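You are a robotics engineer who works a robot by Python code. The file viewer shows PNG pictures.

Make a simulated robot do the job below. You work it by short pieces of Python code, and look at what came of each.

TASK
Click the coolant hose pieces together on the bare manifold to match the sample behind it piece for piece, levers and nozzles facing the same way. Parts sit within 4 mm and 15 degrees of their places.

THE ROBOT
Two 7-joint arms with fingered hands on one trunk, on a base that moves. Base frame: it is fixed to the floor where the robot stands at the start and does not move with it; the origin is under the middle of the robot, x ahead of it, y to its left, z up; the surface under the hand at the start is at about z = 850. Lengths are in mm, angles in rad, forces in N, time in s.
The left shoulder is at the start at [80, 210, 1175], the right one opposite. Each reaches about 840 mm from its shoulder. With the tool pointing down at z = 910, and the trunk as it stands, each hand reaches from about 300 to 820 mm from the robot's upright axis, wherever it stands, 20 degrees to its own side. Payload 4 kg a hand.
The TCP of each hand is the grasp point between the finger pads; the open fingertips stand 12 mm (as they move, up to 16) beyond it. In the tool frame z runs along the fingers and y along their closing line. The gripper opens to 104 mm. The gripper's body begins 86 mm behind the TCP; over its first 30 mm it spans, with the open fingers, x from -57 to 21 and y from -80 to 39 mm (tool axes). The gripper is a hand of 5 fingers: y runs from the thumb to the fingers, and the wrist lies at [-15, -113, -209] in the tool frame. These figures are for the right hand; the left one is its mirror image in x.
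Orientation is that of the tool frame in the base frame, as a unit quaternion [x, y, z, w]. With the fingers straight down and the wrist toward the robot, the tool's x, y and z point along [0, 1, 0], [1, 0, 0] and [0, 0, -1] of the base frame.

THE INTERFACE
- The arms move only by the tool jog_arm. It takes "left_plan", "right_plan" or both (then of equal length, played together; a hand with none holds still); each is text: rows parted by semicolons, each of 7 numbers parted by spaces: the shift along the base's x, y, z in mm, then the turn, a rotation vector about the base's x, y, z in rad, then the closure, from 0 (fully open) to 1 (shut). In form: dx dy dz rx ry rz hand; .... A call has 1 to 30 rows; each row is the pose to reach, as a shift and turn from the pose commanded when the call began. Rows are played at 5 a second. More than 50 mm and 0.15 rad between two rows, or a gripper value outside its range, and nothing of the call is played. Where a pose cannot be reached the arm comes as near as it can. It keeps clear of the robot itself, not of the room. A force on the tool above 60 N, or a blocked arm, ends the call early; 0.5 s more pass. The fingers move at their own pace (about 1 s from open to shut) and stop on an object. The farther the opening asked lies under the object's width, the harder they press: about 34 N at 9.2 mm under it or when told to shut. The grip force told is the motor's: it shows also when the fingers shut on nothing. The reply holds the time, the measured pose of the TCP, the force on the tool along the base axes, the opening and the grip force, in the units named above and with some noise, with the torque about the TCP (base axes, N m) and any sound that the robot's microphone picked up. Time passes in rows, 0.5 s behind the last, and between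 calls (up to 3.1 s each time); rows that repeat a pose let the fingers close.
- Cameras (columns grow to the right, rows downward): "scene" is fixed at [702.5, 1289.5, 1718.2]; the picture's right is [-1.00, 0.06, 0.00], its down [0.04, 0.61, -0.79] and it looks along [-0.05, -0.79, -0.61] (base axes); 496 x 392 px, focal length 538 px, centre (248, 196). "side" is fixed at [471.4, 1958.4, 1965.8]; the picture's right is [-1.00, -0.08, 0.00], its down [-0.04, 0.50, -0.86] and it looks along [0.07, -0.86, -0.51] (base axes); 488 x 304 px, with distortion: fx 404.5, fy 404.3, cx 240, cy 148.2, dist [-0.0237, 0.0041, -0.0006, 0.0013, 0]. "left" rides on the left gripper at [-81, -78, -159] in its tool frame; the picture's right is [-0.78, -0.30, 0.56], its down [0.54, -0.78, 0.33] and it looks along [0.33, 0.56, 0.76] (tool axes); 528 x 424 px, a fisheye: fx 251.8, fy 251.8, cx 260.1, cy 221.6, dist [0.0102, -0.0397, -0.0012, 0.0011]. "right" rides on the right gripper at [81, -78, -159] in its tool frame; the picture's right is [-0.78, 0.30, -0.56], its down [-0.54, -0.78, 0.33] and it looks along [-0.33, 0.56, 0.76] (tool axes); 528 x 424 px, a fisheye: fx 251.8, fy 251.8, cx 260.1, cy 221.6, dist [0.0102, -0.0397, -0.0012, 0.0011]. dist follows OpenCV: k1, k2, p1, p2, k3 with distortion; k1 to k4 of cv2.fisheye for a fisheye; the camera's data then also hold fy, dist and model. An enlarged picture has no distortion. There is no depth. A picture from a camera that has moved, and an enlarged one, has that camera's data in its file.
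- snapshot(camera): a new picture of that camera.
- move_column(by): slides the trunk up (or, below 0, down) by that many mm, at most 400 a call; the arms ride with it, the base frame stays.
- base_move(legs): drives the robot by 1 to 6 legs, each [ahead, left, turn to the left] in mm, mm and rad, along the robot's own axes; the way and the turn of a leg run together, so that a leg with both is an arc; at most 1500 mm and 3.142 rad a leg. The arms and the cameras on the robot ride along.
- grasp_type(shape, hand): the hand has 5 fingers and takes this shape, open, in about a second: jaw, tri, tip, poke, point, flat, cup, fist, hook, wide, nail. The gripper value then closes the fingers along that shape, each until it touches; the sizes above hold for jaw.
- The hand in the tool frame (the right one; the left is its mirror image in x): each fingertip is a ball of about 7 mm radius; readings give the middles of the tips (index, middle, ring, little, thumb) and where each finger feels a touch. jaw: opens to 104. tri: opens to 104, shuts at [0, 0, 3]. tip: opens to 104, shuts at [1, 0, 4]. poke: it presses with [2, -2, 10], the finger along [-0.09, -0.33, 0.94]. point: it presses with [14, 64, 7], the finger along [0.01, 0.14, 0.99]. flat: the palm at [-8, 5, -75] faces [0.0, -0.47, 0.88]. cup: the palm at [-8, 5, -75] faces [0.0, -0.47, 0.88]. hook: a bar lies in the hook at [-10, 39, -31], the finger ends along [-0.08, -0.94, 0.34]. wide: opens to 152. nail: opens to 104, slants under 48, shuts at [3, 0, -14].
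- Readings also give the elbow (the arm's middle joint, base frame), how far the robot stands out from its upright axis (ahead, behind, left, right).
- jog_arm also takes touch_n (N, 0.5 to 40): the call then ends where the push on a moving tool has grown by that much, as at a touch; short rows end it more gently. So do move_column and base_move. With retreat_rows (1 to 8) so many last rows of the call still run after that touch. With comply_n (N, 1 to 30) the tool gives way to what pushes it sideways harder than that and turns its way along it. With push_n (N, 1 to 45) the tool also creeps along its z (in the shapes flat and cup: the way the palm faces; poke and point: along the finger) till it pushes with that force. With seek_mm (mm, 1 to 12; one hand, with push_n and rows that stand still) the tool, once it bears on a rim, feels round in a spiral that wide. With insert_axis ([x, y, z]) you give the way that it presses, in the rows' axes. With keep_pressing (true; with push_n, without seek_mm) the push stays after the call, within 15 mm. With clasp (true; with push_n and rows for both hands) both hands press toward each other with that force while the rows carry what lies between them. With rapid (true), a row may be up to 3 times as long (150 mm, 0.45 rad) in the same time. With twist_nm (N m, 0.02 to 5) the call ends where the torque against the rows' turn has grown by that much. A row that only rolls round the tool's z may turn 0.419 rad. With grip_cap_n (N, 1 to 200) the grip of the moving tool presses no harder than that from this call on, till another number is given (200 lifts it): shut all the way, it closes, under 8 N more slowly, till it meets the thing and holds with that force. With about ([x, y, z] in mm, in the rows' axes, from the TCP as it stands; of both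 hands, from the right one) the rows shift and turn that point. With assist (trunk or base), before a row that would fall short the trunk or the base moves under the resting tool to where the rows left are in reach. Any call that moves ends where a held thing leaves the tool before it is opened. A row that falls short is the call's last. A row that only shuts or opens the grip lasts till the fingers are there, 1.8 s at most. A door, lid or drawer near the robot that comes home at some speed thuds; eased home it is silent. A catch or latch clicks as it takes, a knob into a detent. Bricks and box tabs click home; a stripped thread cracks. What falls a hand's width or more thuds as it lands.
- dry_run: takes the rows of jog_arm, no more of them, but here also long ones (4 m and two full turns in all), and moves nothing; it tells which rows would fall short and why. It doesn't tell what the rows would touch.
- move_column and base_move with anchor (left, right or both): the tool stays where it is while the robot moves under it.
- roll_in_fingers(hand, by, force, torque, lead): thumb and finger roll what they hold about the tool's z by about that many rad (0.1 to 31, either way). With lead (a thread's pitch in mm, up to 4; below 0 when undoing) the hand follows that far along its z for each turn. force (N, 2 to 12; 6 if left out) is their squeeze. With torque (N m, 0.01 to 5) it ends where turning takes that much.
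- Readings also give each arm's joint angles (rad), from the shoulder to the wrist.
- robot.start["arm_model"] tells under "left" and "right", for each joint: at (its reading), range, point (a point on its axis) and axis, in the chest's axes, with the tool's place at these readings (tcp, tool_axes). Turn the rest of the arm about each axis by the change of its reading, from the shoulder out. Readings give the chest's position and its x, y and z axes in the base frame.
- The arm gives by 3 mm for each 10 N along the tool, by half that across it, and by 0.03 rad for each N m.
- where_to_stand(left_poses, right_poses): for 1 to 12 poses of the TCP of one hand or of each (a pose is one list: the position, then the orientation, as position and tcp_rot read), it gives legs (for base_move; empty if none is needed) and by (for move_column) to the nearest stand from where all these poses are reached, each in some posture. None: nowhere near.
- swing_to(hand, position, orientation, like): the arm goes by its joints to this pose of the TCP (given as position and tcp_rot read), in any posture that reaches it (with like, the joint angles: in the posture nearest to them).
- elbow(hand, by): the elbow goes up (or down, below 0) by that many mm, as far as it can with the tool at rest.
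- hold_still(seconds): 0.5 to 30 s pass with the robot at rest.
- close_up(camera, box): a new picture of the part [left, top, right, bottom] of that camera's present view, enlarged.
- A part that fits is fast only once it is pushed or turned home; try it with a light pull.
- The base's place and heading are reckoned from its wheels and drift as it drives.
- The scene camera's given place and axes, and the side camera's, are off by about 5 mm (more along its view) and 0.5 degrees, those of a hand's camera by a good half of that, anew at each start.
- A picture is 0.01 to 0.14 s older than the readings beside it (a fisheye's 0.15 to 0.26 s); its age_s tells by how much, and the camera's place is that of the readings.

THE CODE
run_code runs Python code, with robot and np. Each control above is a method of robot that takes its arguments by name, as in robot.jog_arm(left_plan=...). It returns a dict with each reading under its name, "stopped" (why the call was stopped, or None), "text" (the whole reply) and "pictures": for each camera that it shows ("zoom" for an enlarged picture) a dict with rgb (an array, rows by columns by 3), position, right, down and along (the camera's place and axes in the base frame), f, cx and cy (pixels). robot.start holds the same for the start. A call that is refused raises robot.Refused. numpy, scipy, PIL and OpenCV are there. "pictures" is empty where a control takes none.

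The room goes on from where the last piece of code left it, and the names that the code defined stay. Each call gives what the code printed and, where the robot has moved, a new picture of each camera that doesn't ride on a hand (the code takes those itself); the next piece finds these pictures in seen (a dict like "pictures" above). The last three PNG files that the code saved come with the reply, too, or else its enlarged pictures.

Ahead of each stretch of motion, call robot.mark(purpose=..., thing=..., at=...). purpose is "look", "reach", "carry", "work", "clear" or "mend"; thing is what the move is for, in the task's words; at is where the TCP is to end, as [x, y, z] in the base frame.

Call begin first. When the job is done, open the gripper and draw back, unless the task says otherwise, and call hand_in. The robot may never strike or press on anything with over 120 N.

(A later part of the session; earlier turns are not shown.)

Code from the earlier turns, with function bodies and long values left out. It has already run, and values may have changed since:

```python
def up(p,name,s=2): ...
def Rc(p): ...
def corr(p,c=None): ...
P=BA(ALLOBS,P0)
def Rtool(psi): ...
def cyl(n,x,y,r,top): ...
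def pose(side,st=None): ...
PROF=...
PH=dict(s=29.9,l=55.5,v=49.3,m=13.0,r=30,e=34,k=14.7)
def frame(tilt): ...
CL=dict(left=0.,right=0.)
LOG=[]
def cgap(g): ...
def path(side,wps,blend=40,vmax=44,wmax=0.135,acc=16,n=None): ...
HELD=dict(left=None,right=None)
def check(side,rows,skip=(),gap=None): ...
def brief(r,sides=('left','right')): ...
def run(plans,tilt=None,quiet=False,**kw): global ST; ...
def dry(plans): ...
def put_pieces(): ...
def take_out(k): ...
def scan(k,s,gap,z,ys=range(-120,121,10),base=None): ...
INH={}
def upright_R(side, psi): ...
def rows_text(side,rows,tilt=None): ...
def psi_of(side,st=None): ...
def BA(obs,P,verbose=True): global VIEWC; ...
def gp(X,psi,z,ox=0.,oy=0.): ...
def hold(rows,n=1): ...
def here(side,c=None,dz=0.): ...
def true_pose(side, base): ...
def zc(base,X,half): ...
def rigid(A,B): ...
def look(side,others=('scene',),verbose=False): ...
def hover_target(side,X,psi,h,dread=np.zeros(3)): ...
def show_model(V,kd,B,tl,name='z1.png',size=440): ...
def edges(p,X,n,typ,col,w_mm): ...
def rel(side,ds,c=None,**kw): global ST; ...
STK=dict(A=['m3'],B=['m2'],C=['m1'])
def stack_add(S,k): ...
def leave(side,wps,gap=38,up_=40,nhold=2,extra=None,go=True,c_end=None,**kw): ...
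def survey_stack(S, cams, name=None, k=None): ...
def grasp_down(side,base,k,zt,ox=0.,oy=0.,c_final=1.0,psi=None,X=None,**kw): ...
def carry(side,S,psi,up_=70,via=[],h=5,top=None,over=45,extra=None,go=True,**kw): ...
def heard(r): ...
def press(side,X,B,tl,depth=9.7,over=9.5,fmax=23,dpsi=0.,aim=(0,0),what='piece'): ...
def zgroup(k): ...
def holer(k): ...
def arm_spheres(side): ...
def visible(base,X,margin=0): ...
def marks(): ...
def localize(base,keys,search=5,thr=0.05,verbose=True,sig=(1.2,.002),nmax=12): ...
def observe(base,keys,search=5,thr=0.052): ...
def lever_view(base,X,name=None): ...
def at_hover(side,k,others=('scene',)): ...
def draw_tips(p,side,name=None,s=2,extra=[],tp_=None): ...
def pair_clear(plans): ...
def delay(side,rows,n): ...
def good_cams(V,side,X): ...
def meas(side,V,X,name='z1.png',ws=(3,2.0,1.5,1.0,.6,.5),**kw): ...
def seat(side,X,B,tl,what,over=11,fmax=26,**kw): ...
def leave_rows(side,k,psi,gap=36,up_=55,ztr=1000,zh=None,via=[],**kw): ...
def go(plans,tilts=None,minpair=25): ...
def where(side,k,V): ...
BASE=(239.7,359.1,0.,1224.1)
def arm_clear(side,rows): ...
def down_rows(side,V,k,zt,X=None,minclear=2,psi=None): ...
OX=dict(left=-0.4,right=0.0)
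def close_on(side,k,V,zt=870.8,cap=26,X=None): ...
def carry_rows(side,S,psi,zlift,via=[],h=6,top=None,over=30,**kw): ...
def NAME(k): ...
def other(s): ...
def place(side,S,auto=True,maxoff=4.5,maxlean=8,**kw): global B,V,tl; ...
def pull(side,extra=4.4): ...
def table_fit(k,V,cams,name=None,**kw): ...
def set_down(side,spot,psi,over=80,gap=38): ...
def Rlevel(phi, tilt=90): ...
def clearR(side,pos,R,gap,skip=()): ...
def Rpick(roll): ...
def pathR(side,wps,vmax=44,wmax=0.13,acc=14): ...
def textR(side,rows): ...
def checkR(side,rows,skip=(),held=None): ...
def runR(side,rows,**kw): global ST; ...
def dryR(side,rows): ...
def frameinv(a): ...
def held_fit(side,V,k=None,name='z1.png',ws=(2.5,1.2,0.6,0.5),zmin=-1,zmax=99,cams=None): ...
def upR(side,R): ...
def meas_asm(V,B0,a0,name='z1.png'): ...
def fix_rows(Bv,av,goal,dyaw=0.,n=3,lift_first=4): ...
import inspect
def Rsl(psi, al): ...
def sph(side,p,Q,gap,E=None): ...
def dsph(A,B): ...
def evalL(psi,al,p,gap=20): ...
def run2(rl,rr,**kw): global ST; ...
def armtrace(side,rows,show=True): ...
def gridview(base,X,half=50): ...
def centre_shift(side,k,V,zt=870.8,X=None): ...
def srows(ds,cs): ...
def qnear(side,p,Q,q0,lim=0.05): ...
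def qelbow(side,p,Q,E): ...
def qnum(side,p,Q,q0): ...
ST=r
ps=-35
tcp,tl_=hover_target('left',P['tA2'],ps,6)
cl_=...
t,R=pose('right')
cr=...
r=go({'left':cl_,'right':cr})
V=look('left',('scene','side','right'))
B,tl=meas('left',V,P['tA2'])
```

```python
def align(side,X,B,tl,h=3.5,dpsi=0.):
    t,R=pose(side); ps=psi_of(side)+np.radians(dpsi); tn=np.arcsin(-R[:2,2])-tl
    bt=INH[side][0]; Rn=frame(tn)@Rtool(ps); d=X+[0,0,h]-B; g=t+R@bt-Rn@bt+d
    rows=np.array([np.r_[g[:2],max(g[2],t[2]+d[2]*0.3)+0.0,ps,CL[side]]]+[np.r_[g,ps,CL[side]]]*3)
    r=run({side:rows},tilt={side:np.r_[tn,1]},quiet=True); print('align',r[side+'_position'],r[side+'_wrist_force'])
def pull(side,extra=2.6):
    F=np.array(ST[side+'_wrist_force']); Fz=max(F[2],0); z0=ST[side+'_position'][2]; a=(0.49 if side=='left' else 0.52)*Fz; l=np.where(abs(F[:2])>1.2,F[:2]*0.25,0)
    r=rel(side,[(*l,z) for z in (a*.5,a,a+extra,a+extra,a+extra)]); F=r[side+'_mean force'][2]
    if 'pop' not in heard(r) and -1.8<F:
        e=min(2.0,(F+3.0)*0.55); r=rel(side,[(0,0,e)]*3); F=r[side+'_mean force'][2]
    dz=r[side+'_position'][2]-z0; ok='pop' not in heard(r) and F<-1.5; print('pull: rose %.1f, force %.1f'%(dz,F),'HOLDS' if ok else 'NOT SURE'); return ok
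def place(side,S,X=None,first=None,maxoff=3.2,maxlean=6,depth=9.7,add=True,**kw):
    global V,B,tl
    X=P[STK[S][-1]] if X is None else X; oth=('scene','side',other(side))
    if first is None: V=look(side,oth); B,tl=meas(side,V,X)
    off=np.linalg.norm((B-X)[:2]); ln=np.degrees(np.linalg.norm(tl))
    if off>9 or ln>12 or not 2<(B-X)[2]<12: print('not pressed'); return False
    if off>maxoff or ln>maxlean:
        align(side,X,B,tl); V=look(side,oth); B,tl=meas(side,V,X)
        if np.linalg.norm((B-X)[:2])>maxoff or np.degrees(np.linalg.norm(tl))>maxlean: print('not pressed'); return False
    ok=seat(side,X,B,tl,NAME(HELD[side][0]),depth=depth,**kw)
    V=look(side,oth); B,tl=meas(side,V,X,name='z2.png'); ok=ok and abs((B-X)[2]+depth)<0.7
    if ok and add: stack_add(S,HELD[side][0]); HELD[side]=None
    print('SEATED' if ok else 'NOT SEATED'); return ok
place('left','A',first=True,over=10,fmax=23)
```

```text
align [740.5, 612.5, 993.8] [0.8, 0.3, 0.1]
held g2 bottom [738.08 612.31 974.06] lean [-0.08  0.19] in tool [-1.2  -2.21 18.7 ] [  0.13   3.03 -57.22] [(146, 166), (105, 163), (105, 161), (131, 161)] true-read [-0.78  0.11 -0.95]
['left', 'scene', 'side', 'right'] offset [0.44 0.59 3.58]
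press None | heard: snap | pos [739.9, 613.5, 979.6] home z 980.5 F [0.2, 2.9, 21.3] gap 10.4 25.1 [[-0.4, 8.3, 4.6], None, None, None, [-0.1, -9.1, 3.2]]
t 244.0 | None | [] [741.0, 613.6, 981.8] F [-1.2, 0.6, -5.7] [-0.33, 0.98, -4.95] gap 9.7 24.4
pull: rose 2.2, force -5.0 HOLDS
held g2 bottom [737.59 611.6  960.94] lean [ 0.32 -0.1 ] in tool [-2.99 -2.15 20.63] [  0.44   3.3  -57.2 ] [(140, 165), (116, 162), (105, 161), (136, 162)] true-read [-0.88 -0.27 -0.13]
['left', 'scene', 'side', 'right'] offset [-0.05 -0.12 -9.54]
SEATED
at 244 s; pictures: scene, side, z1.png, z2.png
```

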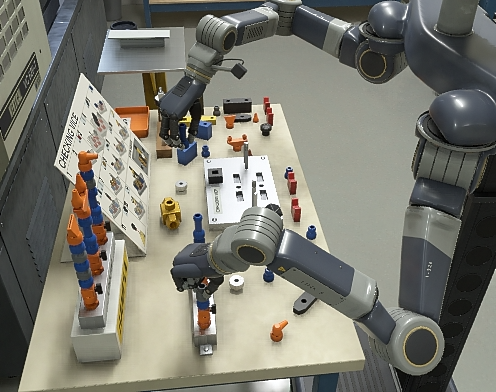

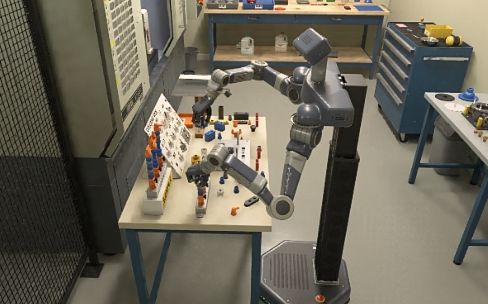

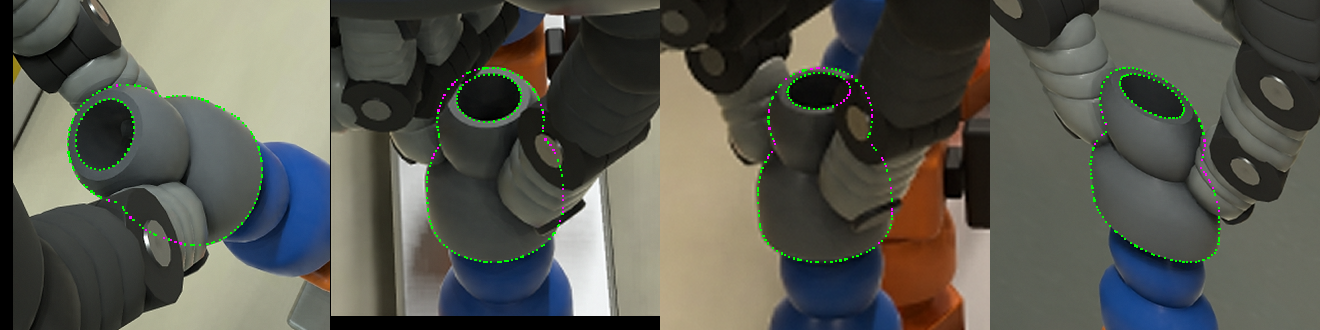

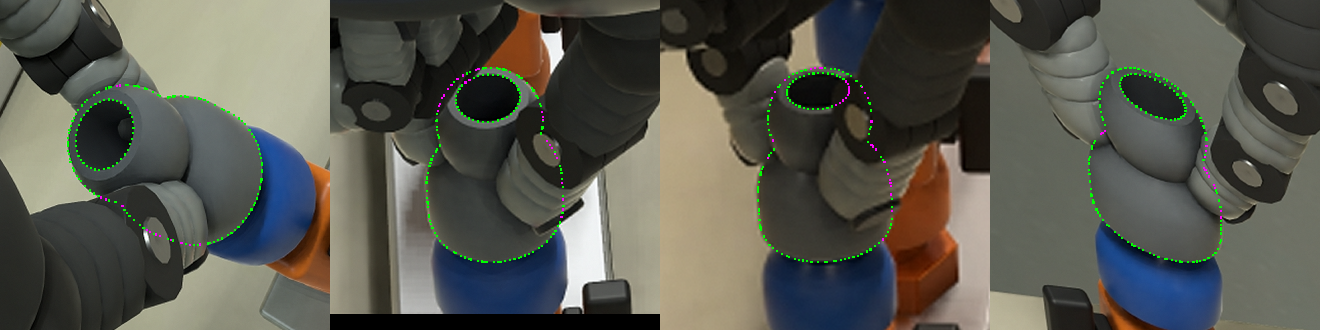

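```python
pull.__defaults__=(1.7,)
VR=look('right',('scene','side','left'))
INH['right']=(np.array([-0.3,0,13.8]),np.array([0,0.12,-1.]))
B,tl=held_fit('right',VR,cams=['right','scene','side'],ws=(4,3,2,1.2,.6,.5)); B,tl=held_fit('right',VR,cams=['right','scene','side'],ws=(2,1.2,.6,.5))
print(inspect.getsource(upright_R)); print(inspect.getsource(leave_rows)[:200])
```

```text
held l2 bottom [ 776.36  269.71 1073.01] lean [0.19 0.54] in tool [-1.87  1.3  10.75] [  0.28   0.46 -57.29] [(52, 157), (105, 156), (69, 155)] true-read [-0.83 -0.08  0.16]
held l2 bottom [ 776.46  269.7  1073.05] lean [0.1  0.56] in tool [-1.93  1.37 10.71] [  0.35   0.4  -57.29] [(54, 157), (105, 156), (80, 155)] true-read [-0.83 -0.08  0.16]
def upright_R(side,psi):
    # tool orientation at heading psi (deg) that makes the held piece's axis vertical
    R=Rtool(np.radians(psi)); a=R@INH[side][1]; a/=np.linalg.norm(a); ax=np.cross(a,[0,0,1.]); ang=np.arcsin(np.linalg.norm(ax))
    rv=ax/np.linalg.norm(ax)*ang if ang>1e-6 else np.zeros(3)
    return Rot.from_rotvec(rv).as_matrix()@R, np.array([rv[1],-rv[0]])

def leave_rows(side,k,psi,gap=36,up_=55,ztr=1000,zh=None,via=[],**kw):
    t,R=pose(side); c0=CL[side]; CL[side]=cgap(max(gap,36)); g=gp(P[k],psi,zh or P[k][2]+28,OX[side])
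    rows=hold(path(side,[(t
at 244 s; pictures: z1.png
```

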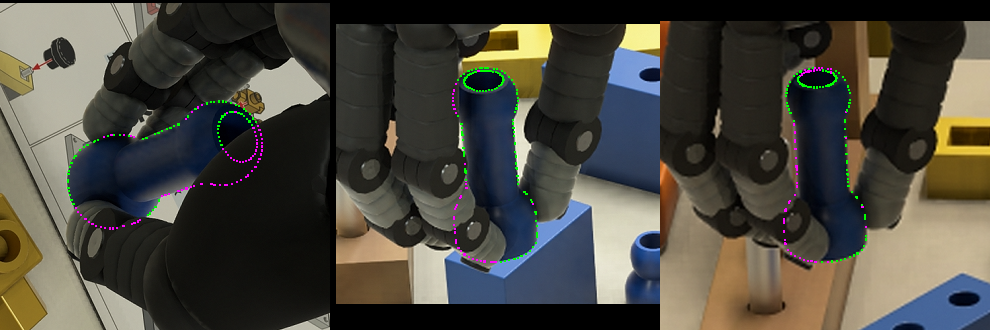

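```python
INH['right']=(np.array([-1.2,1.3,11.5]),np.array([0.004,0.008,-1.])); HELD['right']=('l2',11.5,13)
ll=leave_rows('left','b4',-35,gap=26,up_=38,ztr=985,via=[(np.array([660,570,1030.]),None,None,40)])
for ps in (45,60,75):
    cr,tlR=carry_rows('right','B',ps,1085,via=[(np.array([765,440,1075.]),ps,None,40)],over=45)
cr,tlR=carry_rows('right','B',60,1085,via=[(np.array([765,440,1075.]),60,None,40)],over=45)
for n in (0,3,5,7): print(n,pair_clear({'left':ll,'right':delay('right',cr,n)}))
```

```text
left to b4 (np.float64(5.5), 'SA', 0) 15
right carry ((np.float64(7.9), 'SB_', 10), (np.float64(5.0), 'SB_', 13)) ((144, 'SC_'), array([ 617.,  141., 1220.])) 14
right carry ((np.float64(7.9), 'SB_', 10), (np.float64(5.0), 'SB_', 13)) ((138, 'SC_'), array([ 616.,  132., 1205.])) 14
right carry ((np.float64(7.9), 'SB_', 10), (np.float64(5.0), 'SB_', 13)) ((134, 'SC_'), array([ 614.,  134., 1188.])) 14
right carry ((np.float64(7.9), 'SB_', 10), (np.float64(5.0), 'SB_', 13)) ((138, 'SC_'), array([ 616.,  132., 1205.])) 14
0 34.5
3 49.7
5 49.7
7 49.7
at 244 s; pictures: none, as the robot has not moved
```

```python
tlR[2]+=3
r=go({'left':ll,'right':delay('right',cr,3)},{'right':tlR})
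V=look('right',('scene','side','left')); B,tl=meas('right',V,P['tB2']); print(r['right_fingertips'],r.get('right_touch'))
VL={'left':V['left'],'scene':V['scene']}; where('left','b4',VL)
```

```text
pair 49.7 ['every row is in reach']
t 249.1 stopped None ["left joints allow a turn about the tool's z of: [1.571, -2.967]", "right joints allow a turn about the tool's z of: [2.269, -1.222]"]
  left [598.3, 466.5, 910.0] psi -35.1 lean [0.1  0.31] F [0.3, -0.1, 0.0] T [-0.04, 0.04, -0.01] gap 27.5 grip 0.1 elbow [317.1, 697.7, 950.2] q [ 1.43  0.42 -1.77  2.26  0.48 -1.46  0.02]
  right [740.4, 526.7, 988.9] psi 60.1 lean [ 0.08 -0.14] F [0.0, -0.9, -0.9] T [-0.01, -0.01, 0.01] gap 17.2 grip 24.9 elbow [615.7, 127.4, 1205.3] q [ 0.01  1.5  -1.58  1.25  1.36 -0.91  0.24]
held l2 bottom [741.26 525.14 975.72] lean [0.73 0.43] in tool [-4.04 -0.65 11.99] [ -0.2    0.8  -57.29] [(70, 157), (41, 154)] true-read [-2.29  0.99 -1.17]
['right', 'side'] offset [-0.79 -1.69  5.26]
[[8.1, 13.8, 2.2], [-10.6, 15.9, 3.6], [-24.8, -4.4, -65.3], [-37.5, -4.7, -71.2], [-2.1, -16.5, 1.9]] [[6.2, 9.6, 2.9], [-6.9, 12.8, 2.4], None, None, [-0.5, -10.6, 1.7]]
left true-read [-1.12  0.32 -1.06] b4 in tool [ 1.47  0.89 28.37] seen by ['left']
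at 249 s; pictures: scene, side, z1.png
```

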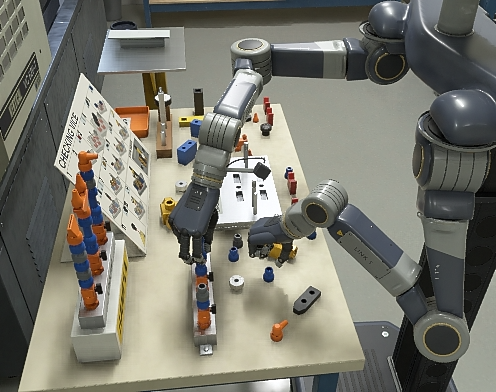

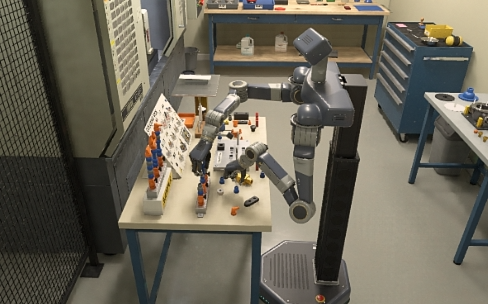

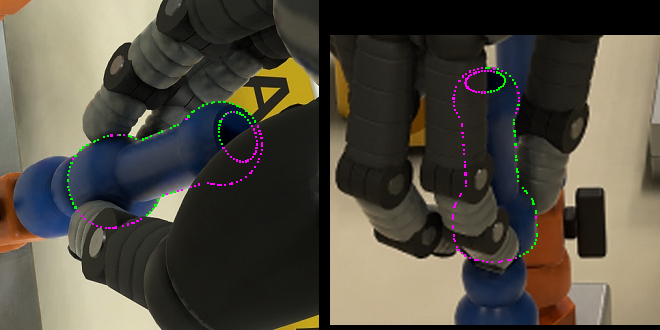

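```python
place('right','B',first=True,over=10,fmax=23)
```

```text
press None | heard: snap | pos [741.1, 527.0, 969.5] home z 973.9 F [-2.4, -0.8, 13.5] gap 18.1 25.2 [[6.2, 10.0, 3.3], [-6.7, 13.9, 3.1], None, None, [-0.4, -11.3, 1.6]]
t 252.4 | None | [] [739.8, 526.7, 970.9] F [0.0, 1.7, 1.2] [-0.45, 2.31, 0.58] gap 17.8 24.8
t 253.1 | None | [] [740.0, 526.8, 971.2] F [0.4, 1.3, -2.8] [0.4, 1.98, -2.01] gap 17.5 25.0
pull: rose 1.7, force -2.0 HOLDS
held l2 bottom [742.46 527.23 959.52] lean [ 0.59 -0.22] in tool [-1.51  0.71 12.09] [ -0.79   1.29 -57.28] [(70, 157)] true-read [0.64 0.36 0.38]
['right'] offset [  0.41   0.41 -10.94]
NOT SEATED
at 253 s; pictures: scene, side, z2.png
```

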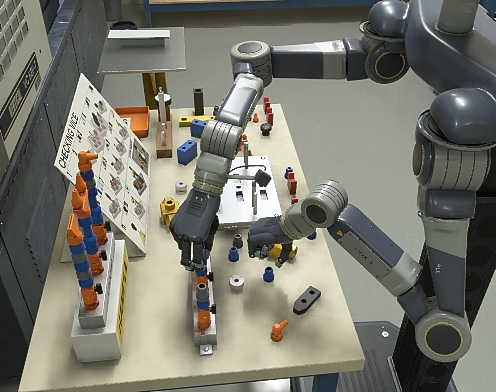

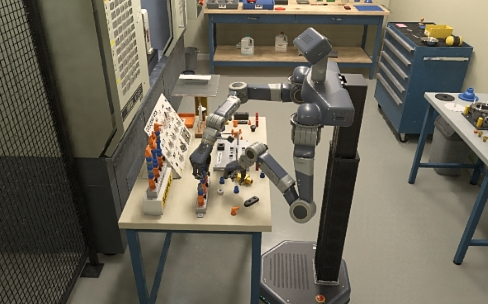

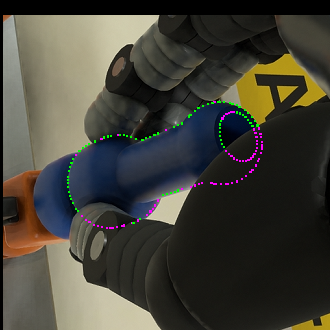

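```python
stack_add('B','l2'); HELD['right']=None
for k,gap,z in (('b7',27,863.5),('g3',27,863.5),('flat',24,880),('Y',30,884),('r1',22,863.5),('r2',22,863.5)):
    print(k,P[k]); scan(k,'right',gap,z,range(-110,111,10),BASE)
print({k:PROF[k] for k in PROF if k in 'rek'},PH)
```

```text
b7 [721.02 -18.94 880.56]
-110:4(Y)[85]  -100:3(plate)[90]  -90:2(plate)[95]  -80:2(plate)[97]  -70:3(plate)[96]  -60:5(plate)[91]  -50:7(bb1)[87]  -40:1(bb1)[84]  -30:-4(bb1)[83]  -20:-4(bb1)[84]  -10:-2(bb1)[78]  0:-9(bb1)[71]  10:-9(bb1)[64]  20:-4(bb1)[60]  30:-4(bb1)[55]  40:-4(bb1)[60]  50:-0(bb1)[60]  60:0(bb1)[63]  70:0(bb1)[68]  80:1(bb1)[68]  90:1(plate)[61]  100:-1(plate)[53]  110:-1(plate)[45]  
g3 [ 701.44 -266.02  880.56]
-110:-6(bar)[66]  -100:-3(bar)[83]  -90:-3(bar)[97]  -80:-2(bar)[107]  -70:-1(bar)[110]  -60:-1(bar)[110]  -50:1(bar)[105]  -40:-2(tube)[99]  -30:-5(tube)[93]  -20:-8(tube)[88]  -10:-10(tube)[80]  0:-10(tube)[67]  10:-10(bar)[49]  20:-10(bar)[30]  30:-10(bar)[11]  40:-10(bar)[-16]  50:-10(tube)[-34]  60:-10(tube)[-51]  70:-5(tube)[-66]  80:-1(tube)[-79]  90:-1(yel)[-90]  100:-1(yel)[-98]  110:3(yel)[-104]  
flat [ 661.91 -184.42  891.44]
-110:6(clamp2)[98]  -100:7(clamp2)[102]  -90:7(clamp2)[102]  -80:6(clamp2)[104]  -70:6(clamp2)[100]  -60:6(clamp2)[98]  -50:8(clamp2)[95]  -40:10(clamp2)[88]  -30:13(clamp2)[81]  -20:16(clamp2)[75]  -10:16(yel)[69]  0:14(yel)[63]  10:14(yel)[58]  20:16(yel)[53]  30:14(clamp2)[49]  40:12(clamp2)[46]  50:10(clamp2)[49]  60:8(clamp2)[48]  70:7(clamp2)[33]  80:6(clamp2)[20]  90:6(clamp2)[8]  100:7(clamp2)[-0]  110:8(clamp2)[-15]  
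Y [644.34 -54.78 897.58]
-110:35(r2__)[89]  -100:31(r2)[88]  -90:26(r2)[80]  -80:23(r2)[74]  -70:20(r2)[69]  -60:18(r2)[65]  -50:18(r2)[62]  -40:20(r2)[61]  -30:23(r2)[62]  -20:27(r2)[64]  -10:32(r2)[62]  0:36(r2__)[57]  10:38(b7)[54]  20:36(b7)[51]  30:34(b7)[48]  40:33(b7)[43]  50:34(b7)[42]  60:32(r2__)[41]  70:28(r2)[46]  80:24(r2)[50]  90:22(r2)[57]  100:20(r2)[55]  110:20(r2)[48]  
r1 [ 577.91 -215.63  880.58]
-110:-5(red3)[99]  -100:-3(red3)[100]  -90:-7(clamp2)[94]  -80:-7(clamp2)[90]  -70:-7(clamp2)[88]  -60:-7(clamp2)[87]  -50:-7(clamp2)[85]  -40:-7(clamp2)[78]  -30:-7(clamp2)[71]  -20:-7(red3)[66]  -10:-9(red3)[59]  0:-10(red3)[56]  10:-10(red3)[53]  20:-8(red3)[49]  30:-5(clamp2)[44]  40:-1(clamp2)[41]  50:2(clamp2)[39]  60:5(clamp2)[36]  70:8(clamp2)[44]  80:4(clamp2)[34]  90:1(clamp2)[26]  100:-3(clamp2)[20]  110:-7(clamp2)[16]  
r2 [611.07  -5.42 880.58]
-110:-9(plate)[82]  -100:-9(plate)[75]  -90:-9(plate)[68]  -80:-9(plate)[62]  -70:-9(plate)[57]  -60:-9(plate)[52]  -50:-7(plate)[49]  -40:-5(plate)[48]  -30:-2(plate)[48]  -20:-0(Y)[49]  -10:2(Y)[52]  0:2(Y)[51]  10:2(Y)[47]  20:-1(plate)[46]  30:-4(plate)[44]  40:-6(plate)[40]  50:-8(plate)[33]  60:-8(plate)[38]  70:-8(plate)[40]  80:-9(st2)[45]  90:-8(plate)[50]  100:-8(plate)[55]  110:-8(plate)[59]  
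{'r': [(9.0, 0), (9.4, 1), (9.45, 4), (9.4, 8.5), (8.6, 10.5), (7.0, 13), (5.2, 21.5), (3.4, 30)], 'e': [(12.0, 0), (12.3, 1.2), (12.35, 4), (12.3, 8.2), (11.7, 11.2), (10.65, 13.4), (10.1, 14.8), (8.9, 14.9), (8.9, 22), (8.9, 29), (5, 34)], 'k': [(12.0, 0), (12.3, 1.2), (12.35, 4), (12.3, 8.2), (11.7, 11.2), (10.65, 13.4), (10.1, 14.8)]} {'s': 30.2, 'l': 55.8, 'v': 49.6, 'm': 13.0, 'r': 30, 'e': 34, 'k': 14.7}
at 253 s; pictures: none, as the robot has not moved
```

```python
OX['right']=-0.4
VL=look('left',('scene',)); where('left','b4',VL); observe(VL['scene'],['b7','g3'],search=3)
dl=down_rows('left',VL,'b4',870.8)
lr=leave_rows('right','b7',-55,gap=30,up_=95,ztr=990,via=[(np.array([755,400,1075.]),45,None,50),(np.array([740,120,1040.]),-30,None,60)])
print(arm_clear('right',lr))
robot.mark(purpose='reach',thing='blue segments',at=[float(P['b7'][0]),float(P['b7'][1]),863.5])
r=go({'left':dl,'right':lr})
VL=look('left',('scene','side')); where('left','b4',VL)
VR=look('right',('scene',)); where('right','b7',VR)
survey_stack('B',[VL['scene'],VL['side']],'z1.png','l2'); up(VR['right'],'z2.png')
```

```text
left true-read [ 0.35 -1.38 -0.97] b4 in tool [ 0.73 -0.54 28.86] seen by ['left']
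scene g3 [-0.05  0.07] 0.06 | 
left down (np.float64(31.8), 'wn', 4) ((149, 'clamp1'), array([297., 717., 963.]))
right to b7 (np.float64(5.2), 'SB_', 0) 27
((113, 'st1'), array([ 430., -128., 1201.]))
pair 42.3 ['every row is in reach']
t 259.1 stopped None ["left joints allow a turn about the tool's z of: [3.84, -2.967]", "right joints allow a turn about the tool's z of: [1.745, -1.047]"]
  left [597.6, 466.7, 871.4] psi -35.2 lean [-0.31 -0.16] F [-0.1, 0.0, -0.4] T [-0.05, 0.03, 0.0] gap 27.5 grip 0.1 elbow [295.9, 717.7, 969.0] q [ 1.6   0.48 -2.03  2.17  0.44 -1.26  0.03]
  right [719.5, -20.0, 910.7] psi -55.1 lean [ 0.29 -0.15] F [0.1, 0.4, -0.3] T [-0.01, 0.01, -0.01] gap 32.4 grip 0.1 elbow [427.3, -132.8, 1196.8] q [ 1.14  1.46 -1.87  1.76  0.74 -1.39  1.78]
left true-read [-1.15  0.42 -1.01] b4 in tool [  1.58   1.69 -10.16] seen by ['left']


right true-read [-2.23 -1.15  0.34] b7 in tool [ 4.41  0.48 30.46] seen by []
stack B tB3 top off axis [-0.06 -0.22] z 1016.53 expected 1016.56 lean [ 0.07 -0.12] [(123, 155), (131, 154)]
at 259 s; pictures: scene, side, z1.png, z2.png
```

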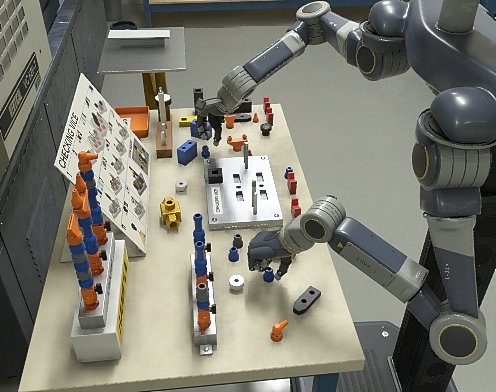

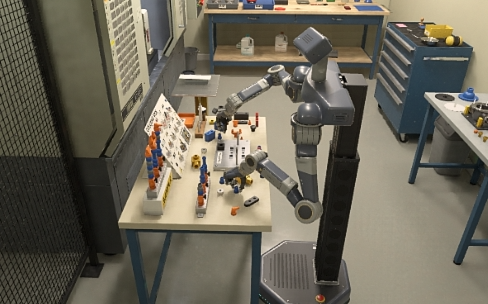

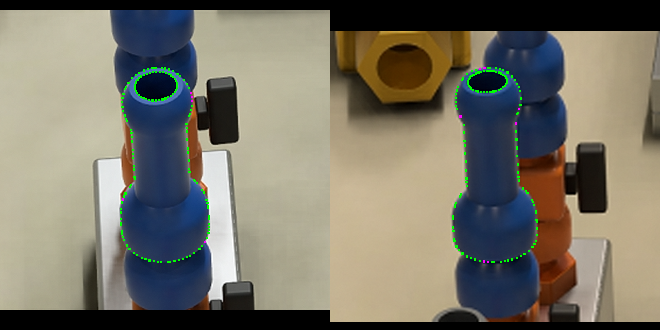

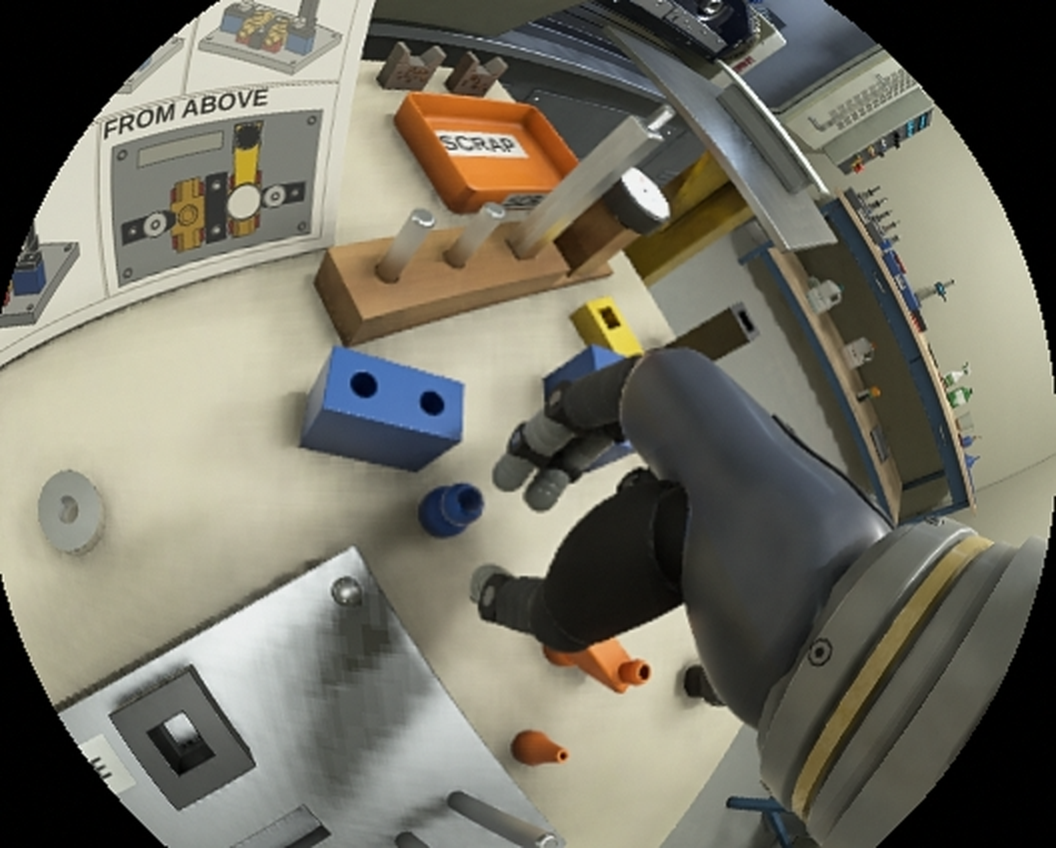

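```python
for i in range(5):
    r=robot.snapshot(camera='right'); p=r['pictures']['right']
    print(np.round(p['position'],2),r.get('right_position'),r.get('t'),np.round(p['along'],4))
Bb=table_fit('b7',VR,['right','scene'],'z1.png')
```

```text
[ 744.    91.2 1069. ] None None [ 0.04 -0.65 -0.76]
[ 744.    91.2 1069. ] None None [ 0.04 -0.65 -0.76]
[ 744.    91.2 1069. ] None None [ 0.04 -0.65 -0.76]
[ 744.    91.2 1069. ] None None [ 0.04 -0.65 -0.76]
[ 744.    91.2 1069. ] None None [ 0.04 -0.65 -0.76]
b7 fit [720.08 -20.73 850.33] [-0.95 -1.79 -0.  ] [(11, 165), (11, 165)]
at 259 s; pictures: z1.png
```

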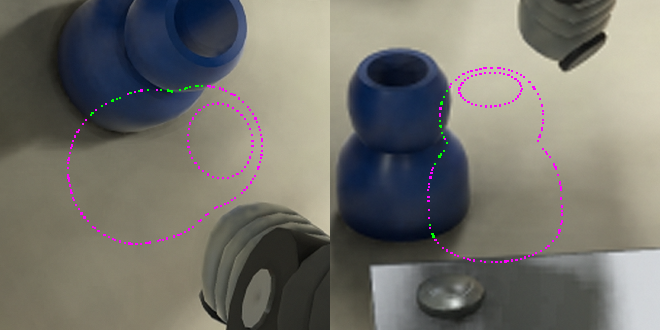

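```python
P['b7'][:2]=[738,-26]
Bb=table_fit('b7',VR,['right','scene'],'z1.png',ws=(5,3,2,1.2,.6,.5)); P['b7'][:2]=Bb[:2]
Bb=table_fit('b7',VR,['right','scene'],'z1.png'); P['b7'][:2]=Bb[:2]
cyl('b7',*Bb[:2],9.6,880.6); cyl('b7__',*Bb[:2],12.4,864)
observe(VR['scene'],['g3','b8','b3','g1','b6','r1','r2'],search=3)
observe(VR['right'],['g3','b8','r1','r2']+[k for k in P if k.startswith('xbb')],search=3)
print(marks())
for s,Vv in (('right',VR),('left',VL)):
    t,R=pose(s); print(s,R.T@(Vv[s]['position']-t))
scan('b7','right',28,863.5,range(-110,111,10),BASE)
```

```text
b7 fit [737.33 -28.14 850.34] [-0.67 -2.14  0.01] [(133, 165), (131, 165)]
b7 fit [737.26 -28.18 850.33] [-0.06 -0.04 -0.  ] [(135, 165), (138, 165)]
scene b8 [-0.02  0.01] 0.06 | scene b3 [-0.06  0.01] 0.06 | scene g1 [-0.06  0.05] 0.059 | scene r1 [-0.02  0.09] 0.059 | scene r2 [-0.04  0.03] 0.06 | 
right r2 [0.04 0.05] 0.059 | right xbb1a [-0.09  0.06] 0.06 | right xbb1b [0.06 0.11] 0.06 | 
['b3', 'b4', 'b6', 'b7', 'b8', 'g1', 'g3', 'r1', 'r2', 'Ya', 'Yb', 'tC3', 'tB3', 'tA3', 'xbr1', 'xbb2a', 'xcl2', 'xcl1', 'xbb1b', 'xbb2b', 'xph1', 'xwn', 'xbar', 'xbb1a', 'xgn', 'xph2']
right [  83.32  -77.96 -158.13]
left [ -80.16  -75.79 -159.64]
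-110:12(Y)[85]  -100:12(Y)[93]  -90:12(plate)[96]  -80:12(plate)[100]  -70:13(plate)[102]  -60:11(bb1)[98]  -50:6(bb1)[94]  -40:-0(bb1)[91]  -30:-7(bb1)[90]  -20:-9(bb1)[87]  -10:-9(bb1)[81]  0:-9(bb1)[74]  10:-9(bb1)[67]  20:-9(bb1)[62]  30:-9(bb1)[66]  40:-10(bb1)[64]  50:-10(bb1)[66]  60:-10(bb1)[68]  70:-9(bb1)[74]  80:-8(bb1)[65]  90:-8(bb1)[53]  100:-5(bb1)[39]  110:-1(bb1)[28]
at 259 s; pictures: z1.png
```

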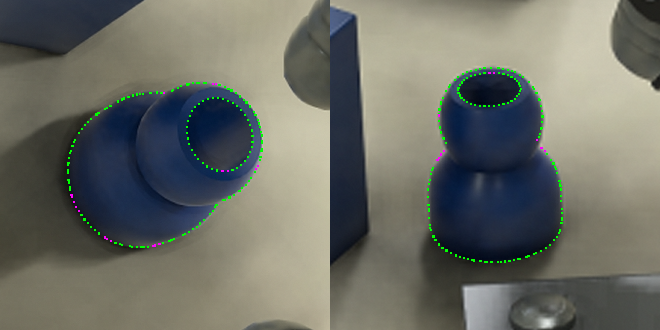

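```python
MOUNT={'left':np.array([-81,-78,-159.]),'right':np.array([81,-78,-159.])}
def true_pose(side,base):
    a=corr(base); b=corr(base,base['c']); D=Rc(b).T@Rc(a); t,R=pose(side); t=base['position']-R@MOUNT[side]
    return b['position']+D@(t-a['position']), D@R
VR=look('right',('scene',)); where('right','b7',VR); where('left','b4',VL)
Xr=P['b7']-Rtool(np.radians(-68))[:,1]*1.0
t,R=pose('right'); tt,RT=true_pose('right',VR['right']); d=np.r_[Xr[:2],863.0]-Rtool(np.radians(-68))@[OX['right'],0,0]-tt
dr=hold(path('right',[(t+[d[0],d[1],-8],-68,cgap(30),8),(t+d,-68,cgap(30))],vmax=20,acc=9),2); print(check('right',dr),check('right',dr,skip=('b7',)))
dL,zL=centre_shift('left','b4',VL); print(dL)
rr=rows_text('right',dr,np.r_[0,0,3]).split('; ')
r=run2(srows([dL]*3,[CL['left']]*2+[1]),rr,touch_n=6,grip_cap_n=25)
print(r['left_fingertips'],r.get('left_touch'),r.get('right_touch'))
VR=look('right',('scene',)); tt,RT=true_pose('right',VR['right']); Bb=table_fit('b7',VR,['right'],'z1.png'); print('in tool',RT.T@(Bb-tt))
```

```text
scene b7 [-0.05  0.08] 0.059 | 
right true-read [-0.3   0.15 -0.54] b7 in tool [10.15 17.3  29.49] seen by ['scene']
left true-read [ 1.14 -0.18 -0.36] b4 in tool [ 0.74 -0.52 -9.52] seen by ['left']
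((np.float64(3.6), 'b7__', 4), (999, '', 0)) ((np.float64(12.0), 'plate', 7), (999, '', 0))
[0.66 0.93 0.  ]
t 262.1 stopped None ["left joints allow a turn about the tool's z of: [3.84, -2.967]", "right joints allow a turn about the tool's z of: [1.745, -1.222]"]
  left [599.5, 466.7, 871.5] psi -35.2 lean [-0.31 -0.16] F [-0.1, 1.8, 0.6] T [0.01, 0.01, 0.03] gap 9.5 grip 25.2 elbow [298.7, 716.8, 960.7] q [ 1.59  0.48 -2.01  2.18  0.44 -1.27  0.02]
  right [739.7, -27.2, 863.0] psi -68.0 lean [0.18 0.27] F [-0.1, 0.0, 0.5] T [-0.03, 0.03, 0.0] gap 32.2 grip 0.0 elbow [463.5, -106.4, 1167.0] q [ 1.    1.36 -1.9   1.55  0.72 -1.45  1.95]
[[-1.4, 10.4, 4.5], [7.3, -1.3, -59.4], [25.2, -3.6, -65.9], [36.9, -5.6, -70.6], [-1.1, -13.7, 1.3]] [[-1.2, 6.1, 3.6], None, None, None, [-1.2, -10.7, 2.2]] None
b7 fit [737.42 -28.26 850.33] [ 0.16 -0.08  0.01] [(122, 165)]
in tool [-1.53  0.59 12.8 ]
at 262 s; pictures: scene, side, z1.png
```

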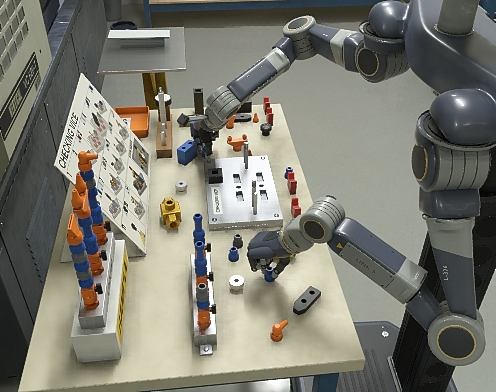

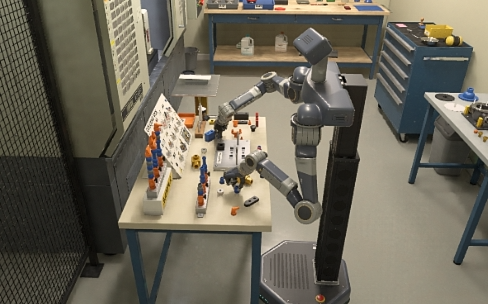

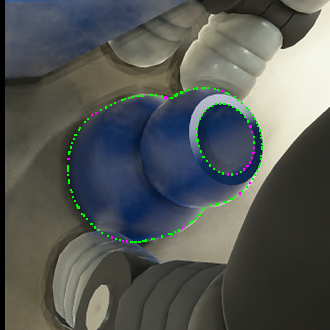

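```python
INH['left']=(np.array([-1.8,-1.8,19.8]),np.array([0,0.055,-1.])); take_out('b4'); HELD['left']=('b4',19.8,13)
cl_,tlL=carry_rows('left','A',-35,1010,via=[(np.array([690,590,1040.]),None,None,40)],h=5,over=22)
cr=np.array([here('right',c) for c in (cgap(24),cgap(19),1.0,1.0)])
r=go({'left':cl_,'right':cr},{'left':tlL,'right':np.r_[np.arcsin(-pose('right')[1][:2,2]),1]})
print(r['right_fingertips'],r.get('right_touch'))
INH['right']=(np.array([-1.2,1.3,12.5]),np.array([0.0,0.008,-1.])); take_out('b7'); HELD['right']=('b7',12.5,13)
place('left','A',over=9,fmax=22)
```

```text
left carry ((np.float64(14.3), 'SA_', 10), (np.float64(4.1), 'SA_', 13)) ((150, 'clamp1'), array([ 433.,  779., 1043.])) 14
pair 314.1 ['every row is in reach']
t 265.8 stopped None ["left joints allow a turn about the tool's z of: [2.793, -1.396]", "right joints allow a turn about the tool's z of: [1.745, -1.222]"]
  left [738.6, 614.3, 1017.1] psi -34.9 lean [-2.18  1.45] F [0.2, 0.2, 0.5] T [0.01, -0.01, -0.03] gap 9.5 grip 25.2 elbow [425.5, 772.4, 1026.1] q [ 1.01  0.9  -0.88  1.77  1.09 -1.56 -0.27]
  right [739.3, -26.9, 862.9] psi -68.0 lean [0.18 0.27] F [1.0, -0.3, 3.2] T [0.02, 0.0, 0.0] gap 15.8 grip 24.9 elbow [462.5, -106.0, 1167.8] q [ 1.    1.36 -1.9   1.55  0.72 -1.45  1.96]
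[[8.8, 11.5, 3.0], [-9.7, 17.1, 4.1], [-25.3, -4.5, -65.7], [-36.3, -6.1, -70.3], [0.8, -15.2, 2.8]] [[4.8, 9.0, 2.9], [-8.2, 13.2, 2.6], None, None, [-0.1, -10.5, 3.7]]
held b4 bottom [735.56 614.54 996.62] lean [1.1  0.37] in tool [-1.52 -2.98 19.2 ] [  1.04   3.28 -57.19] [(133, 165), (116, 163), (94, 162)] true-read [-0.47  0.25 -1.16]
['left', 'scene', 'side'] offset [-2.09  2.82  5.64]
align [741.1, 612.4, 1013.6] [0.4, 0.3, -0.5]
held b4 bottom [738.42 612.67 994.  ] lean [-0.17 -0.62] in tool [-0.75 -3.53 19.63] [  0.58   3.76 -57.17] [(75, 166), (115, 163), (91, 162)] true-read [-0.59 -0.77  0.22]
['left', 'scene', 'side'] offset [0.78 0.95 3.01]
press None | heard: snap | pos [740.9, 610.8, 1000.8] home z 1000.9 F [-0.5, 0.2, 17.6] gap 9.5 25.3 [[0.2, 7.8, 5.0], None, None, None, [0.3, -10.1, 3.3]]
t 270.1 | None | [] [740.8, 611.2, 1001.3] F [-0.8, -0.3, -4.1] [0.07, 0.14, -3.27] gap 9.5 25.1
pull: rose 0.5, force -3.3 HOLDS
held b4 bottom [737.68 611.89 981.43] lean [0.28 0.13] in tool [-1.21 -3.32 18.86] [  0.7    4.   -57.15] [(131, 165), (109, 163), (98, 161)] true-read [-0.83  0.4  -0.82]
['left', 'scene', 'side'] offset [ 0.04  0.17 -9.56]
SEATED
at 270 s; pictures: scene, side, z1.png, z2.png
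```

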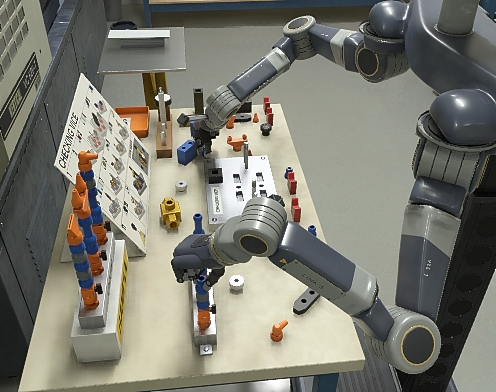

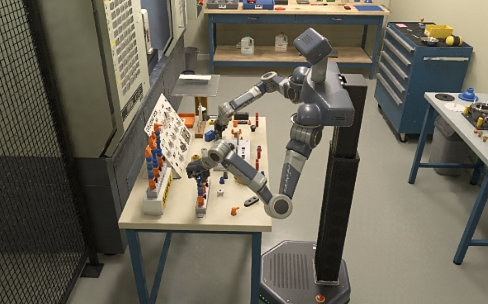

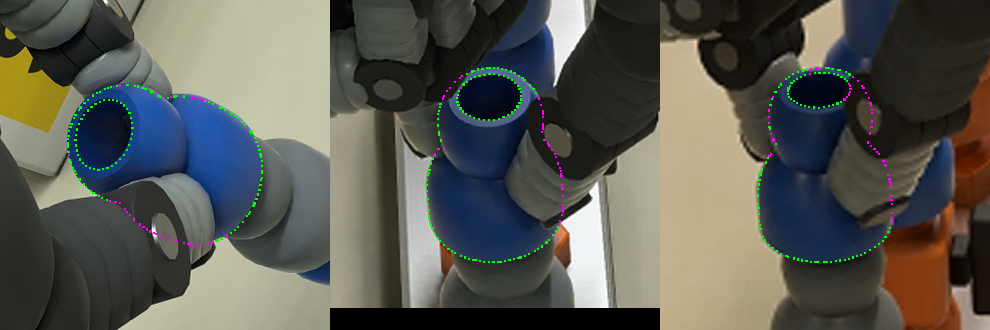

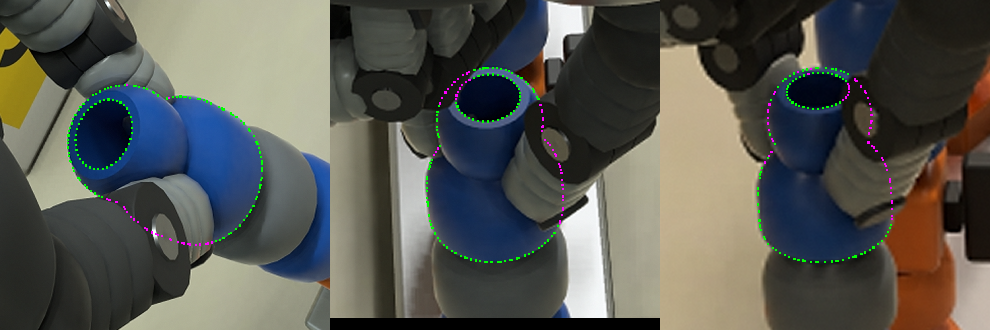

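```python
print(ST['right_fingertips'],ST['right_touch'],ST['right_finger_gap'],ST['right_grasp_force'],ST['right_wrist_force'])
VR=look('right',('scene','side')); B,tl=held_fit('right',VR,cams=['right','scene','side'],ws=(4,3,2,1.2,.6,.5))
def drylong(side,wps):
    rows=np.array([np.r_[p,np.radians(ps),0.8] for p,ps in wps]); return dry({side:rows})
for k,ps in (('b6',-35),('b6',-60),('b6',-80),('b8',-45),('g1',-60),('b3',-60),('b3',0)):
    X=P[k][:2]; print(k,ps,drylong('left',[([741,611,1060],-35),([660,560,1040],-35),(np.r_[X,1000],ps),(np.r_[X,871],ps),(np.r_[X,1000],ps),([680,520,1070],-35),([745,527,1030],-35)]))
```

```text
[[7.9, 11.2, 3.0], [-8.8, 16.9, 4.8], [-25.3, -4.5, -65.7], [-36.3, -6.1, -70.3], [-1.1, -13.9, 2.8]] [[5.2, 9.0, 3.3], [-6.2, 14.8, 4.8], None, None, [-0.8, -9.8, 3.7]] 14.5 25.1 [-0.2, -0.3, 4.9]
held b7 bottom [735.81 -29.76 850.4 ] lean [-1.52  1.37] in tool [-4.37  1.32 13.93] [ -1.06  -1.51 -57.27] [(95, 165), (51, 165), (18, 160)] true-read [-0.02 -0.71  1.  ]
b6 -35 ['every row is in reach']
b6 -60 ['every row is in reach']
b6 -80 ['every row is in reach']
b8 -45 ['every row is in reach']
g1 -60 ['every row is in reach']
b3 -60 ['every row is in reach']
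b3 0 ['every row is in reach']
at 270 s; pictures: scene, side, z1.png
```

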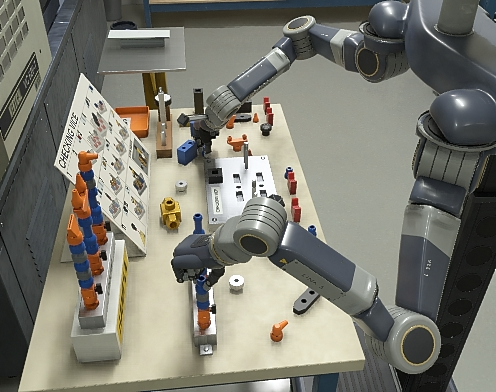

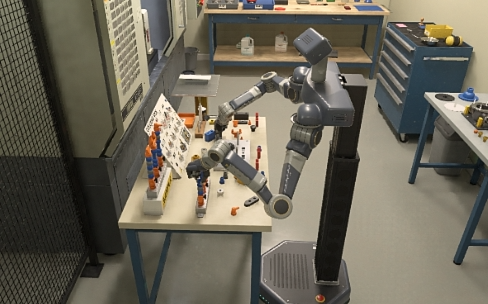

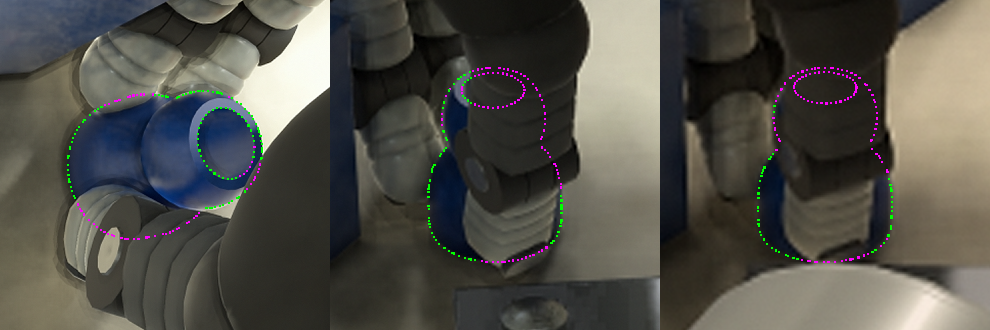

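```python
t,R=pose('right'); dR=R@np.array([-5.2,0.3,0])+[0,0,-0.2]
ll=leave_rows('left','b6',-60,gap=26,up_=38,ztr=975,via=[(np.array([650,560,1040.]),None,None,40)])
robot.mark(purpose='reach',thing='blue segments',at=[float(P['b6'][0]),float(P['b6'][1]),870.8])
print(dry({'left':ll}))
r=run2(rows_text('left',ll,np.r_[0,0,6]).split('; '),srows([0*dR,0*dR,dR*0.6,dR],[cgap(20),cgap(29),cgap(29),cgap(29)]))
VL=look('left',('scene','side')); where('left','b6',VL)
VR=look('right',('scene',)); tt,RT=true_pose('right',VR['right']); P['b7'][:2]=B[:2]; Bb=table_fit('b7',VR,['right'],'z1.png'); print('in tool',RT.T@(Bb-tt),r.get('right_touch'))
survey_stack('A',[VL['scene'],VL['side']],'z2.png','b4')
```

```text
left to b6 (np.float64(3.8), 'SA', 0) 18
['every row is in reach']
t 274.8 stopped None ["left joints allow a turn about the tool's z of: [4.014, -1.396]", "right joints allow a turn about the tool's z of: [1.745, -1.222]"]
  left [485.3, 334.7, 910.3] psi -59.6 lean [-0. -0.] F [0.2, 0.1, -0.3] T [0.01, 0.0, 0.0] gap 28.4 grip 0.1 elbow [415.8, 702.7, 972.8] q [ 0.81  0.56 -1.92  2.31  0.34 -1.42  0.37]
  right [734.6, -29.0, 863.4] psi -67.9 lean [0.05 0.36] F [-0.4, -0.8, 0.1] T [-0.01, 0.0, -0.01] gap 30.2 grip 0.1 elbow [454.3, -110.7, 1167.6] q [ 1.02  1.36 -1.91  1.57  0.71 -1.45  1.95]
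left true-read [-1.58  0.33 -1.08] b6 in tool [ 0.92 -0.66 28.66] seen by ['left']
b7 fit [732.37 -30.19 850.33] [-3.44 -0.43  0.01] [(117, 164)]
in tool [-1.65 -0.81 12.41] None
stack A tA4 top off axis [-0.02  0.18] z 1011.82 expected 1011.48 lean [ 0.27 -0.59] [(150, 163), (137, 162)]
at 275 s; pictures: scene, side, z1.png, z2.png
```

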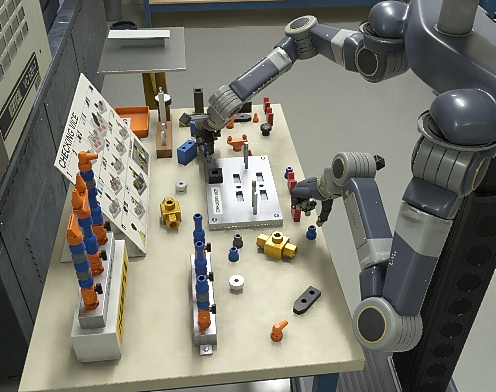

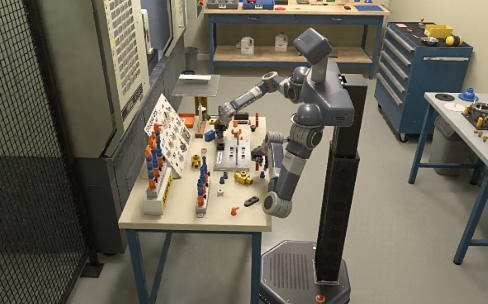

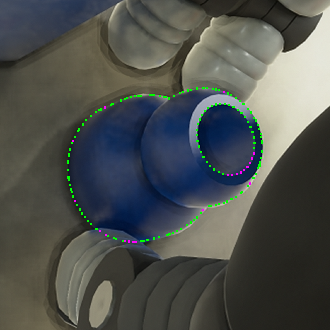

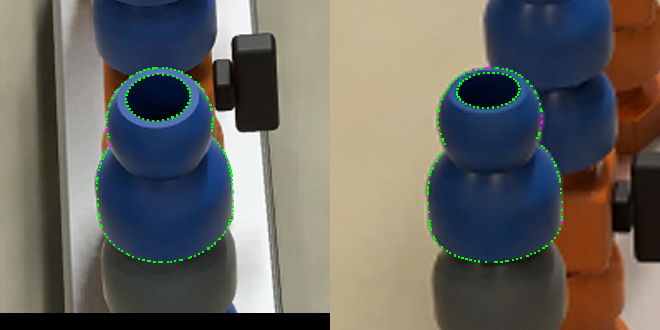

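```python
P['b7'][:2]=Bb[:2]
t,R=pose('right'); dR=R@np.array([-2.9,-1.5,0])
dl=down_rows('left',VL,'b6',870.8)
r=run2(rows_text('left',dl,np.r_[0,0,3]).split('; '),srows([dR]*6,[cgap(29)]*3+[cgap(25),cgap(20),1.0]),grip_cap_n=20)
print(r['right_fingertips'],r.get('right_touch'))
VL=look('left',('scene',)); where('left','b6',VL)
VR=look('right',('scene','side')); INH['right']=(np.array([0.8,1.0,12.5]),np.array([0.0,0.0,-1.])); B,tl=held_fit('right',VR,cams=['right','scene','side'],ws=(3,2,1.2,.6,.5))
```

```text
left down (np.float64(17.8), 'red1', 4) ((139, 'clamp1'), array([411., 725., 985.]))
t 277.0 stopped None ["left joints allow a turn about the tool's z of: [4.014, -1.92]", "right joints allow a turn about the tool's z of: [1.745, -1.222]"]
  left [484.7, 336.9, 870.1] psi -59.6 lean [-0.03  0.11] F [0.2, 0.1, 0.2] T [0.01, 0.02, 0.02] gap 28.4 grip 0.0 elbow [414.2, 726.7, 987.6] q [ 0.93  0.62 -2.13  2.24  0.28 -1.24  0.41]
  right [731.2, -27.2, 863.8] psi -67.9 lean [0.07 0.25] F [0.1, 0.7, 2.4] T [0.06, 0.0, 0.0] gap 19.9 grip 20.0 elbow [452.5, -113.0, 1166.8] q [ 1.02  1.36 -1.91  1.58  0.71 -1.46  1.96]
[[8.5, 17.7, 3.0], [-9.3, 17.1, 3.2], [-25.7, -7.0, -62.2], [-36.4, -6.9, -68.6], [-0.2, -13.4, 1.9]] [[6.1, 13.7, 3.9], [-6.8, 13.5, 3.3], None, None, [-0.8, -10.0, 4.2]]
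left true-read [-0.96 -0.74  0.47] b6 in tool [ 0.36  0.27 -9.99] seen by ['left']
held b7 bottom [731.97 -30.69 850.72] lean [-2.03  2.41] in tool [ 0.23  2.52 13.52] [ -1.14  -2.81 -57.22] [(108, 164), (63, 165), (37, 159)] true-read [-0.37 -1.2   0.43]
at 277 s; pictures: scene, side, z1.png
```

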